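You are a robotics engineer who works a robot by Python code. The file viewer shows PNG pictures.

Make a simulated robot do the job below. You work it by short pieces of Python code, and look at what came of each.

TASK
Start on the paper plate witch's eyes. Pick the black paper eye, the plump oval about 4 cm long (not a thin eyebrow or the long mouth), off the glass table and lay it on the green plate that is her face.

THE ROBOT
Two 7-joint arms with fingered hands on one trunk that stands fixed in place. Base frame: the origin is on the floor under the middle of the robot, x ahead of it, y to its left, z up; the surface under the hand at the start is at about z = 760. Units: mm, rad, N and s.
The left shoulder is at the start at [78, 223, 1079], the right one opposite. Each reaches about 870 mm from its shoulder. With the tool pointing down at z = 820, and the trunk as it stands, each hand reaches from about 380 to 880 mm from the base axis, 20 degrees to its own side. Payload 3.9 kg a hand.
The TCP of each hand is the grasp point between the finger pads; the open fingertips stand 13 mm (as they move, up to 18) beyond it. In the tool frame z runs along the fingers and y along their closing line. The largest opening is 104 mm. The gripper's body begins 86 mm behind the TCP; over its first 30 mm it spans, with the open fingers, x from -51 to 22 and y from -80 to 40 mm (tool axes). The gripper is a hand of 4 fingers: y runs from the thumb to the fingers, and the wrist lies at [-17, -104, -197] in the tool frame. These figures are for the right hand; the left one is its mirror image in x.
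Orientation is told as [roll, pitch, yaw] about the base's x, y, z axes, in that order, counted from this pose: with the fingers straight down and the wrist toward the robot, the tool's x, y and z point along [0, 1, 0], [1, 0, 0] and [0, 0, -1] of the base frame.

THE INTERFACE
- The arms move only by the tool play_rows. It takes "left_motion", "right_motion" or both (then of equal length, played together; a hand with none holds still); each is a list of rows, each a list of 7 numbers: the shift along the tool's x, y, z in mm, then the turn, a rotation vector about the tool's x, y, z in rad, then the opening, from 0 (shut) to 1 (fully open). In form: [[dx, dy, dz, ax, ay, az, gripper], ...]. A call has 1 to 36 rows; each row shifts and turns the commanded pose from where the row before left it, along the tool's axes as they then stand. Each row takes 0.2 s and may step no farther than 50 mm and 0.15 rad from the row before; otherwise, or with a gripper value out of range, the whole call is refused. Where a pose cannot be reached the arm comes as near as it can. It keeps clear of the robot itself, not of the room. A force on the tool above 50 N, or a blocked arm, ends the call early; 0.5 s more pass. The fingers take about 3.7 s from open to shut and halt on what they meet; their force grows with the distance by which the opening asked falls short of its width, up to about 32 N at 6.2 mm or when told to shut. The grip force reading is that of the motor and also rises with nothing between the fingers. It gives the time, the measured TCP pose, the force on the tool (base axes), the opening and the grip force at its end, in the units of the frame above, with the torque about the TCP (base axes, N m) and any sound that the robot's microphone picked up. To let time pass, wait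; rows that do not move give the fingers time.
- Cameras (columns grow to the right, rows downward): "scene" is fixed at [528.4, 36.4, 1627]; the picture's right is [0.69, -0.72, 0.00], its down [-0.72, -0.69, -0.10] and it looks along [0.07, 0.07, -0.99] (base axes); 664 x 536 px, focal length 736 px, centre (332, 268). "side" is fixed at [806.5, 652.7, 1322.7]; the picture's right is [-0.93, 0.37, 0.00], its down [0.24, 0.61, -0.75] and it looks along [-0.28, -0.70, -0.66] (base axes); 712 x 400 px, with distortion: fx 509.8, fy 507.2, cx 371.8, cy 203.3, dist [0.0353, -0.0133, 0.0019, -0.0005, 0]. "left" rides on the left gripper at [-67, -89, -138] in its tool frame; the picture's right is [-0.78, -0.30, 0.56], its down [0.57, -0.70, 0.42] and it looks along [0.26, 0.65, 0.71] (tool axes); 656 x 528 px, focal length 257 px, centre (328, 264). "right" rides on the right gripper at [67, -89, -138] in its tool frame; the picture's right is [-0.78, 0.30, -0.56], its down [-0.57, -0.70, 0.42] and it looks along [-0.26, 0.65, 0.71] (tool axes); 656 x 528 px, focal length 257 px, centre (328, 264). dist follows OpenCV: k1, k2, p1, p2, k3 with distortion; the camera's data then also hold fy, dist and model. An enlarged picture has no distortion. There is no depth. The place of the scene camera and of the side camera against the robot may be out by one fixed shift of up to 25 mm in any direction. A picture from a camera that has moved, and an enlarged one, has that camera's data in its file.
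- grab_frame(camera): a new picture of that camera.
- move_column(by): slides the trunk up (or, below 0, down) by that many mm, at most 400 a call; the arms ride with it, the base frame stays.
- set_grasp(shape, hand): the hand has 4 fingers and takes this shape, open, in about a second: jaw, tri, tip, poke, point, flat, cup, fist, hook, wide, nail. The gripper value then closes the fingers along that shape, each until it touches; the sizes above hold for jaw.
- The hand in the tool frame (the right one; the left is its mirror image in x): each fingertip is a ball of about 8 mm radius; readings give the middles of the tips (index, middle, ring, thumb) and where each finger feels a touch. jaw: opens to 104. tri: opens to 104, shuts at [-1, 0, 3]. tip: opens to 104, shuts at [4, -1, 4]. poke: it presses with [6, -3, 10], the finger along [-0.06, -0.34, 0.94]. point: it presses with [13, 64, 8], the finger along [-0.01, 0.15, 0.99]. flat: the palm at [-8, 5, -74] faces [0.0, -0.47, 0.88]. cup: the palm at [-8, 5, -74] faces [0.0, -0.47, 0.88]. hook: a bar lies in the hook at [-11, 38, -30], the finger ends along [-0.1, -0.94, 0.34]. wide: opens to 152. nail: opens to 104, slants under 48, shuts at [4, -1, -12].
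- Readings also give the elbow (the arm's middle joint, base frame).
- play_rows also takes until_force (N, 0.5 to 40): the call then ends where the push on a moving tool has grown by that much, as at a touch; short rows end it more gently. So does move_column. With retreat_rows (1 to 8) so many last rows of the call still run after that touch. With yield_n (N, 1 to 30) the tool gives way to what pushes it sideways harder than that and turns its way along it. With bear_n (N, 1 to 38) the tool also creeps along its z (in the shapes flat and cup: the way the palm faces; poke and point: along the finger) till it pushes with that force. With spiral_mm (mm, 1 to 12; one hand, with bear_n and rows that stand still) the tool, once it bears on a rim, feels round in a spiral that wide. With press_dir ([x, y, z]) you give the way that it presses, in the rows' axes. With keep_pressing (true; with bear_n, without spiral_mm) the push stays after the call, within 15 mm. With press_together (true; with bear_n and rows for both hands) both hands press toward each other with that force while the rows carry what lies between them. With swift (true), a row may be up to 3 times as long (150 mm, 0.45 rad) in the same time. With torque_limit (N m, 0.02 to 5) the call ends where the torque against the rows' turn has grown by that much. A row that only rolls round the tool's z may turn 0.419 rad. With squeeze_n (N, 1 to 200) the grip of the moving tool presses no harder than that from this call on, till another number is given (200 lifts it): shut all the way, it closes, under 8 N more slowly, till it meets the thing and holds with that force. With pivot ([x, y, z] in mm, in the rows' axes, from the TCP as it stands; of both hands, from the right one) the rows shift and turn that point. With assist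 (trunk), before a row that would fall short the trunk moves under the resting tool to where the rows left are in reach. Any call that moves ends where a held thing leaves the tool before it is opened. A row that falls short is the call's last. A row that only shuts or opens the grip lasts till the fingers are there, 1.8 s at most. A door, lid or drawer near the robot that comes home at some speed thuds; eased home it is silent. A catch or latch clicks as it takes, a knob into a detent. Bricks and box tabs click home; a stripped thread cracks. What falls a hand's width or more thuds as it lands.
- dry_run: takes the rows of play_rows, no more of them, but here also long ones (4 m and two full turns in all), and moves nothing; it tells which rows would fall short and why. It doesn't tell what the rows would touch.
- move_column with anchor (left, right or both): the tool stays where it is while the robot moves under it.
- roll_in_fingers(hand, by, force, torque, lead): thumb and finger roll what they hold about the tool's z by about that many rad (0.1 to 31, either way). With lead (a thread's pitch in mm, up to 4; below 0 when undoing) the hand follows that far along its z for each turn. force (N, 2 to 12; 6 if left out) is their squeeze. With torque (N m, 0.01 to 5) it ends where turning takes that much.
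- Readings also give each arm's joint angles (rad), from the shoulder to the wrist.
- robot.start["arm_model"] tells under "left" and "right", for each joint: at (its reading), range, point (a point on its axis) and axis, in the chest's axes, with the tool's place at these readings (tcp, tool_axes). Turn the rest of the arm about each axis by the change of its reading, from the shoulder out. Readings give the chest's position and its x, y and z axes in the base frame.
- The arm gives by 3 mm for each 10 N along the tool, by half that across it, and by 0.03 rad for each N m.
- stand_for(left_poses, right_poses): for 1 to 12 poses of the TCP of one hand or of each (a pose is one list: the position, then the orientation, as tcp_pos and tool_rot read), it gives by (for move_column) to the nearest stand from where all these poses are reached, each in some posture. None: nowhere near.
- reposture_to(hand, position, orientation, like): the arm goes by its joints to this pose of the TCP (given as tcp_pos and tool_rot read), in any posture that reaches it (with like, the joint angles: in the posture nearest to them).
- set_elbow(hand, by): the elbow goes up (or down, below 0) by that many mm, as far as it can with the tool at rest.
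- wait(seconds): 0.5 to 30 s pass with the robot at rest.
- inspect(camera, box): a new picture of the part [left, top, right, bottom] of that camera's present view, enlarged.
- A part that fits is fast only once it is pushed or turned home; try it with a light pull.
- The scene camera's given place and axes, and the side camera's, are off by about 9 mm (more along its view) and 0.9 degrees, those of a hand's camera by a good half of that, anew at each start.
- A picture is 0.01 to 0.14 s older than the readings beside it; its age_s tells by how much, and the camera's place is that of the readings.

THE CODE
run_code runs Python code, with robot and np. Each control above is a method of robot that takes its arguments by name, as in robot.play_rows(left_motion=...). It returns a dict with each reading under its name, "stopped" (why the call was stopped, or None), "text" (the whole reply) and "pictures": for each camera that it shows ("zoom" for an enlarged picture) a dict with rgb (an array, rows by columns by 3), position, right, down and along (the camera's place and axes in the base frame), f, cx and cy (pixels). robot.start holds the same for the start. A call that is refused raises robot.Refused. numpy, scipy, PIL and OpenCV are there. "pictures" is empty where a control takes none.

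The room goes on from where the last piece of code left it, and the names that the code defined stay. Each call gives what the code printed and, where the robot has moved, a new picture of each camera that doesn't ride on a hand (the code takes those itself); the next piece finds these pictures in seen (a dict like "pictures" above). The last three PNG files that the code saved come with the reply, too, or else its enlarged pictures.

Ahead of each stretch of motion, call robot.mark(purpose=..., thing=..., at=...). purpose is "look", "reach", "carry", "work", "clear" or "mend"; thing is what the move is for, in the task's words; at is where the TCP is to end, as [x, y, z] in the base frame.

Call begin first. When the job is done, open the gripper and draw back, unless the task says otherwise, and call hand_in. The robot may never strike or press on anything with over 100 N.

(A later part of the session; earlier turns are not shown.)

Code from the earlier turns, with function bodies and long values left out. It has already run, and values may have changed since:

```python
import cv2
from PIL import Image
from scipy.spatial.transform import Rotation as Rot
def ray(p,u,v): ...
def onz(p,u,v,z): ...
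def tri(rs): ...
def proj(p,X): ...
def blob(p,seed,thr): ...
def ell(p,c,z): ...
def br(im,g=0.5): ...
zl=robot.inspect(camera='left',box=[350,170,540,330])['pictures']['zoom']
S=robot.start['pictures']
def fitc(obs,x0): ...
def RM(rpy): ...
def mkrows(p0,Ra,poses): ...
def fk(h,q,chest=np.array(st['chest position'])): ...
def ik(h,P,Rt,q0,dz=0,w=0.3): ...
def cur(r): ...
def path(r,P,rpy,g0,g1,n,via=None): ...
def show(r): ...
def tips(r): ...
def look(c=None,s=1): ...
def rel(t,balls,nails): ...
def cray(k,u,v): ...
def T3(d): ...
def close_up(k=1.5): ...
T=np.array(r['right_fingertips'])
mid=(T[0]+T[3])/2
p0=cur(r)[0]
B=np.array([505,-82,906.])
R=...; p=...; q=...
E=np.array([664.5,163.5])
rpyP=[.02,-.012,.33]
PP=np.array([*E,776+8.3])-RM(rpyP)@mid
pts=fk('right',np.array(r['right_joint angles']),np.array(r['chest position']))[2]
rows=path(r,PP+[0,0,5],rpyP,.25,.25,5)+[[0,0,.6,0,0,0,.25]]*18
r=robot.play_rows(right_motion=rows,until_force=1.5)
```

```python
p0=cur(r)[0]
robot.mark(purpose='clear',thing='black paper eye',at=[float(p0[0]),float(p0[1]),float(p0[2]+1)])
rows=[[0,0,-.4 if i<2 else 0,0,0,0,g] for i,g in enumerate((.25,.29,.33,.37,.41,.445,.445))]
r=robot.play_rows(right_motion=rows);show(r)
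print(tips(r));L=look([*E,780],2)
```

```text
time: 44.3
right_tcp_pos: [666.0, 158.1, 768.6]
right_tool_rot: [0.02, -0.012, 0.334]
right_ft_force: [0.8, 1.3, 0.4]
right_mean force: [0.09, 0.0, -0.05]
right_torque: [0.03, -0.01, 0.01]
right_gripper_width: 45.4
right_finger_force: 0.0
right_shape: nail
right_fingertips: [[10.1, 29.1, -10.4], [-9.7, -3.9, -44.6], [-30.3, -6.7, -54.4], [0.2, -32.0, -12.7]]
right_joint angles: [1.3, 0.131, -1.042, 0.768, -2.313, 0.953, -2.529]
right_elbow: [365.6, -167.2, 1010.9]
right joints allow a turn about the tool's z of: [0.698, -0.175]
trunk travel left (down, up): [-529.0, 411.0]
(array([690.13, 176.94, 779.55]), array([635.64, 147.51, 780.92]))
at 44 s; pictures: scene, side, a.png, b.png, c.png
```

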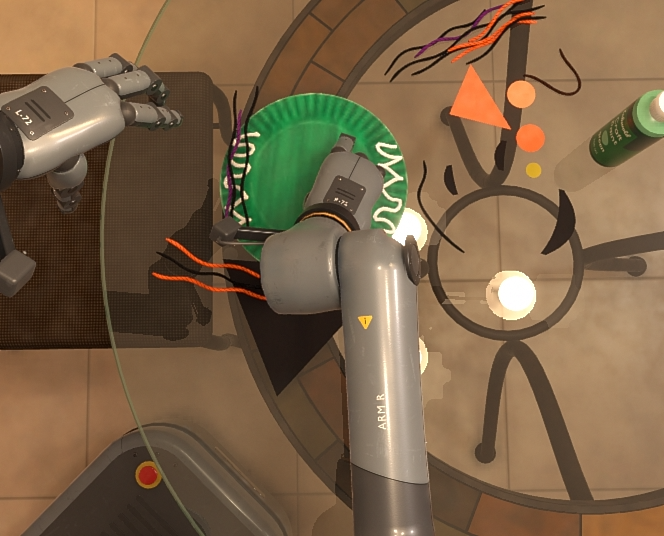

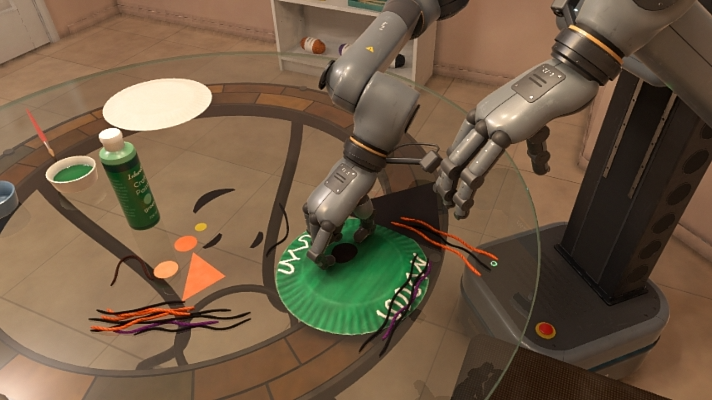

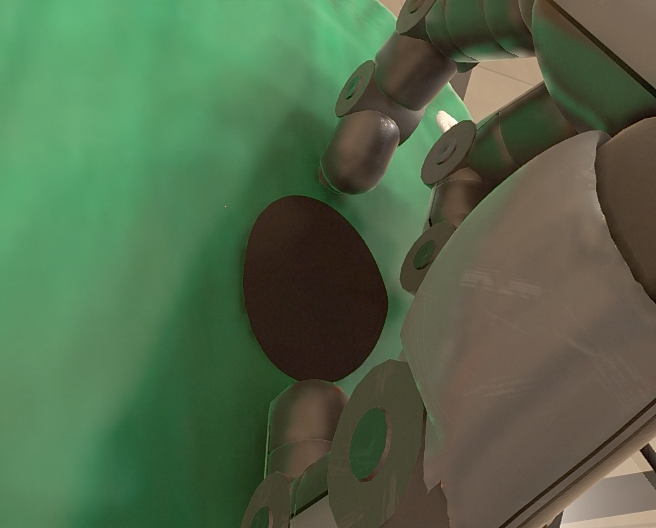

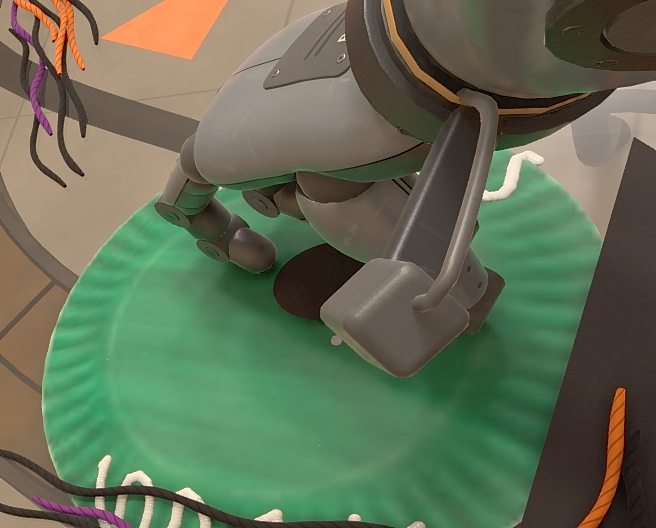

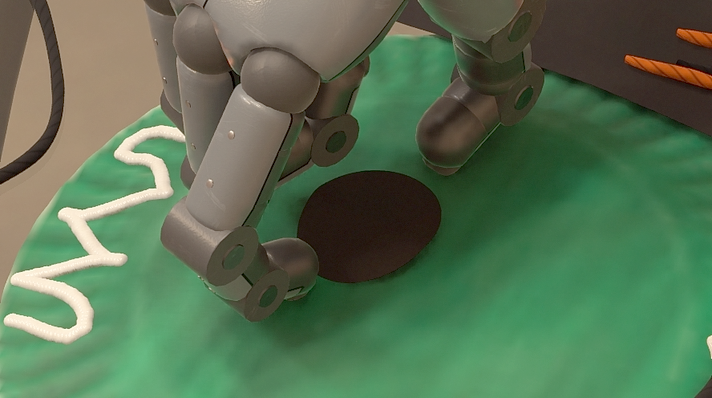

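```python
p0=cur(r)[0];P=np.array([655,10,950.])
robot.mark(purpose='clear',thing='black paper eye',at=P.tolist())
rows=path(r,P,[0,0,.1],.445,1,14,via=[p0+[0,0,90],p0+[0,-20,170]])
for i,w in enumerate(rows): w[6]=float(np.clip(.445+(i-2)*.06,.445,1))
r=robot.play_rows(right_motion=rows);show(r)
a=robot.inspect(camera='scene',box=[200,70,440,310])['pictures']['zoom'];Image.fromarray(a['rgb']).save('a.png')
b=robot.inspect(camera='side',box=[300,225,390,280])['pictures']['zoom'];Image.fromarray(br(b['rgb'],.6)).save('b.png')
s=robot.grab_frame(camera='scene')['pictures']['scene']
Image.fromarray(cv2.addWeighted(s['rgb'],.5,S['scene']['rgb'],.5,0)).save('c.png')
```

```text
time: 47.4
right_tcp_pos: [655.6, 10.5, 949.0]
right_tool_rot: [-0.001, -0.004, 0.101]
right_ft_force: [0.3, -0.3, 0.5]
right_torque: [-0.02, 0.01, 0.01]
right_gripper_width: 93.4
right_finger_force: 0.0
right_shape: nail
right_fingertips: [[12.0, 58.5, 2.9], [-9.7, -3.9, -44.6], [-30.3, -6.7, -54.4], [0.4, -60.1, 1.3]]
right_joint angles: [1.391, 0.644, -0.929, 1.332, -2.173, 1.389, -2.344]
right_elbow: [368.6, -302.5, 1083.4]
right joints allow a turn about the tool's z of: [1.571, -0.524]
trunk travel left (down, up): [-529.0, 411.0]
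at 48 s; pictures: scene, side, a.png, b.png, c.png
```

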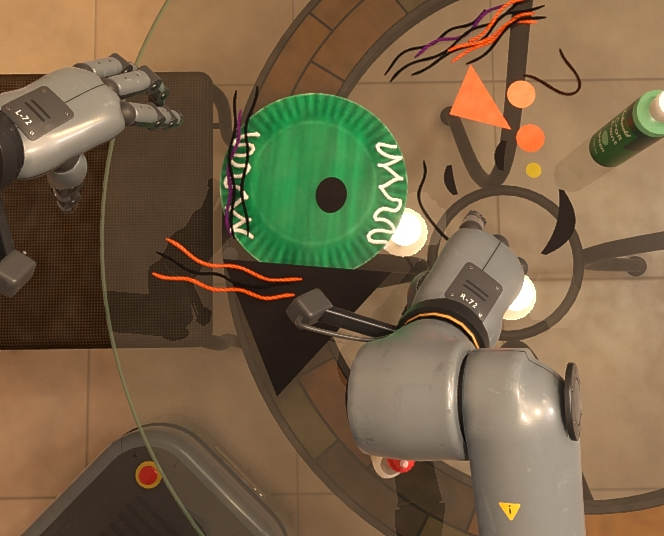

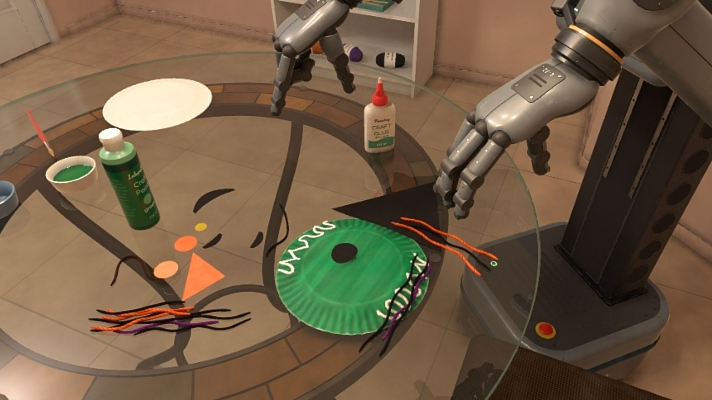

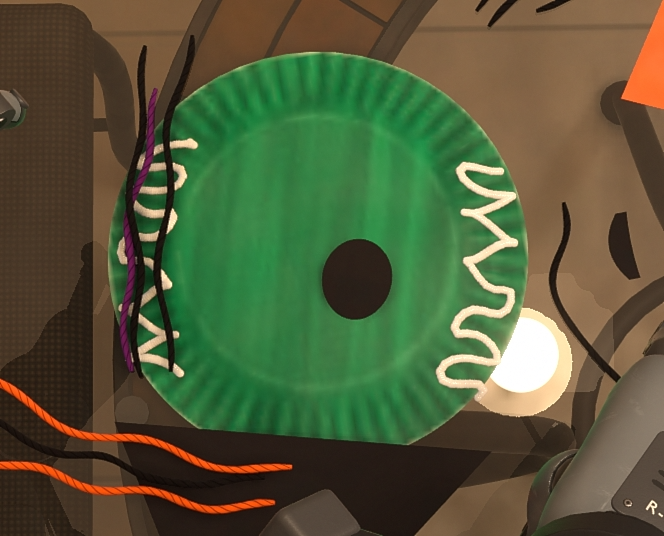

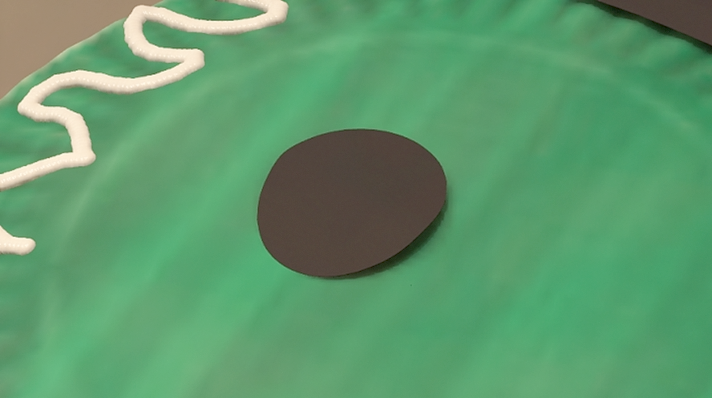

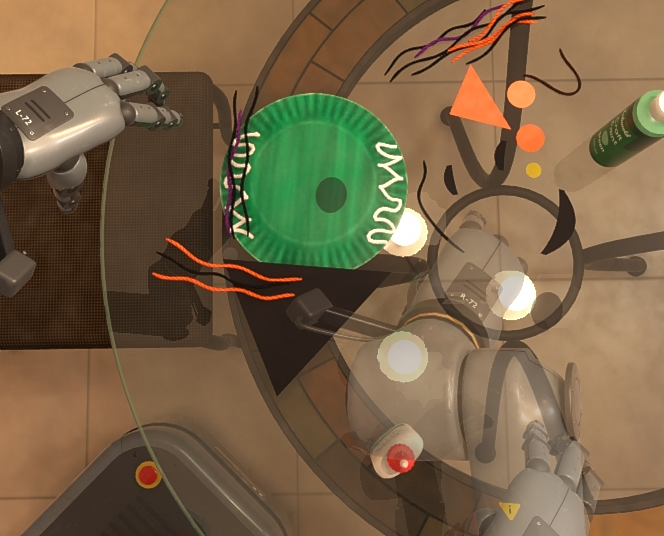

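Request:
hand_in()

```text
Handed in.
```

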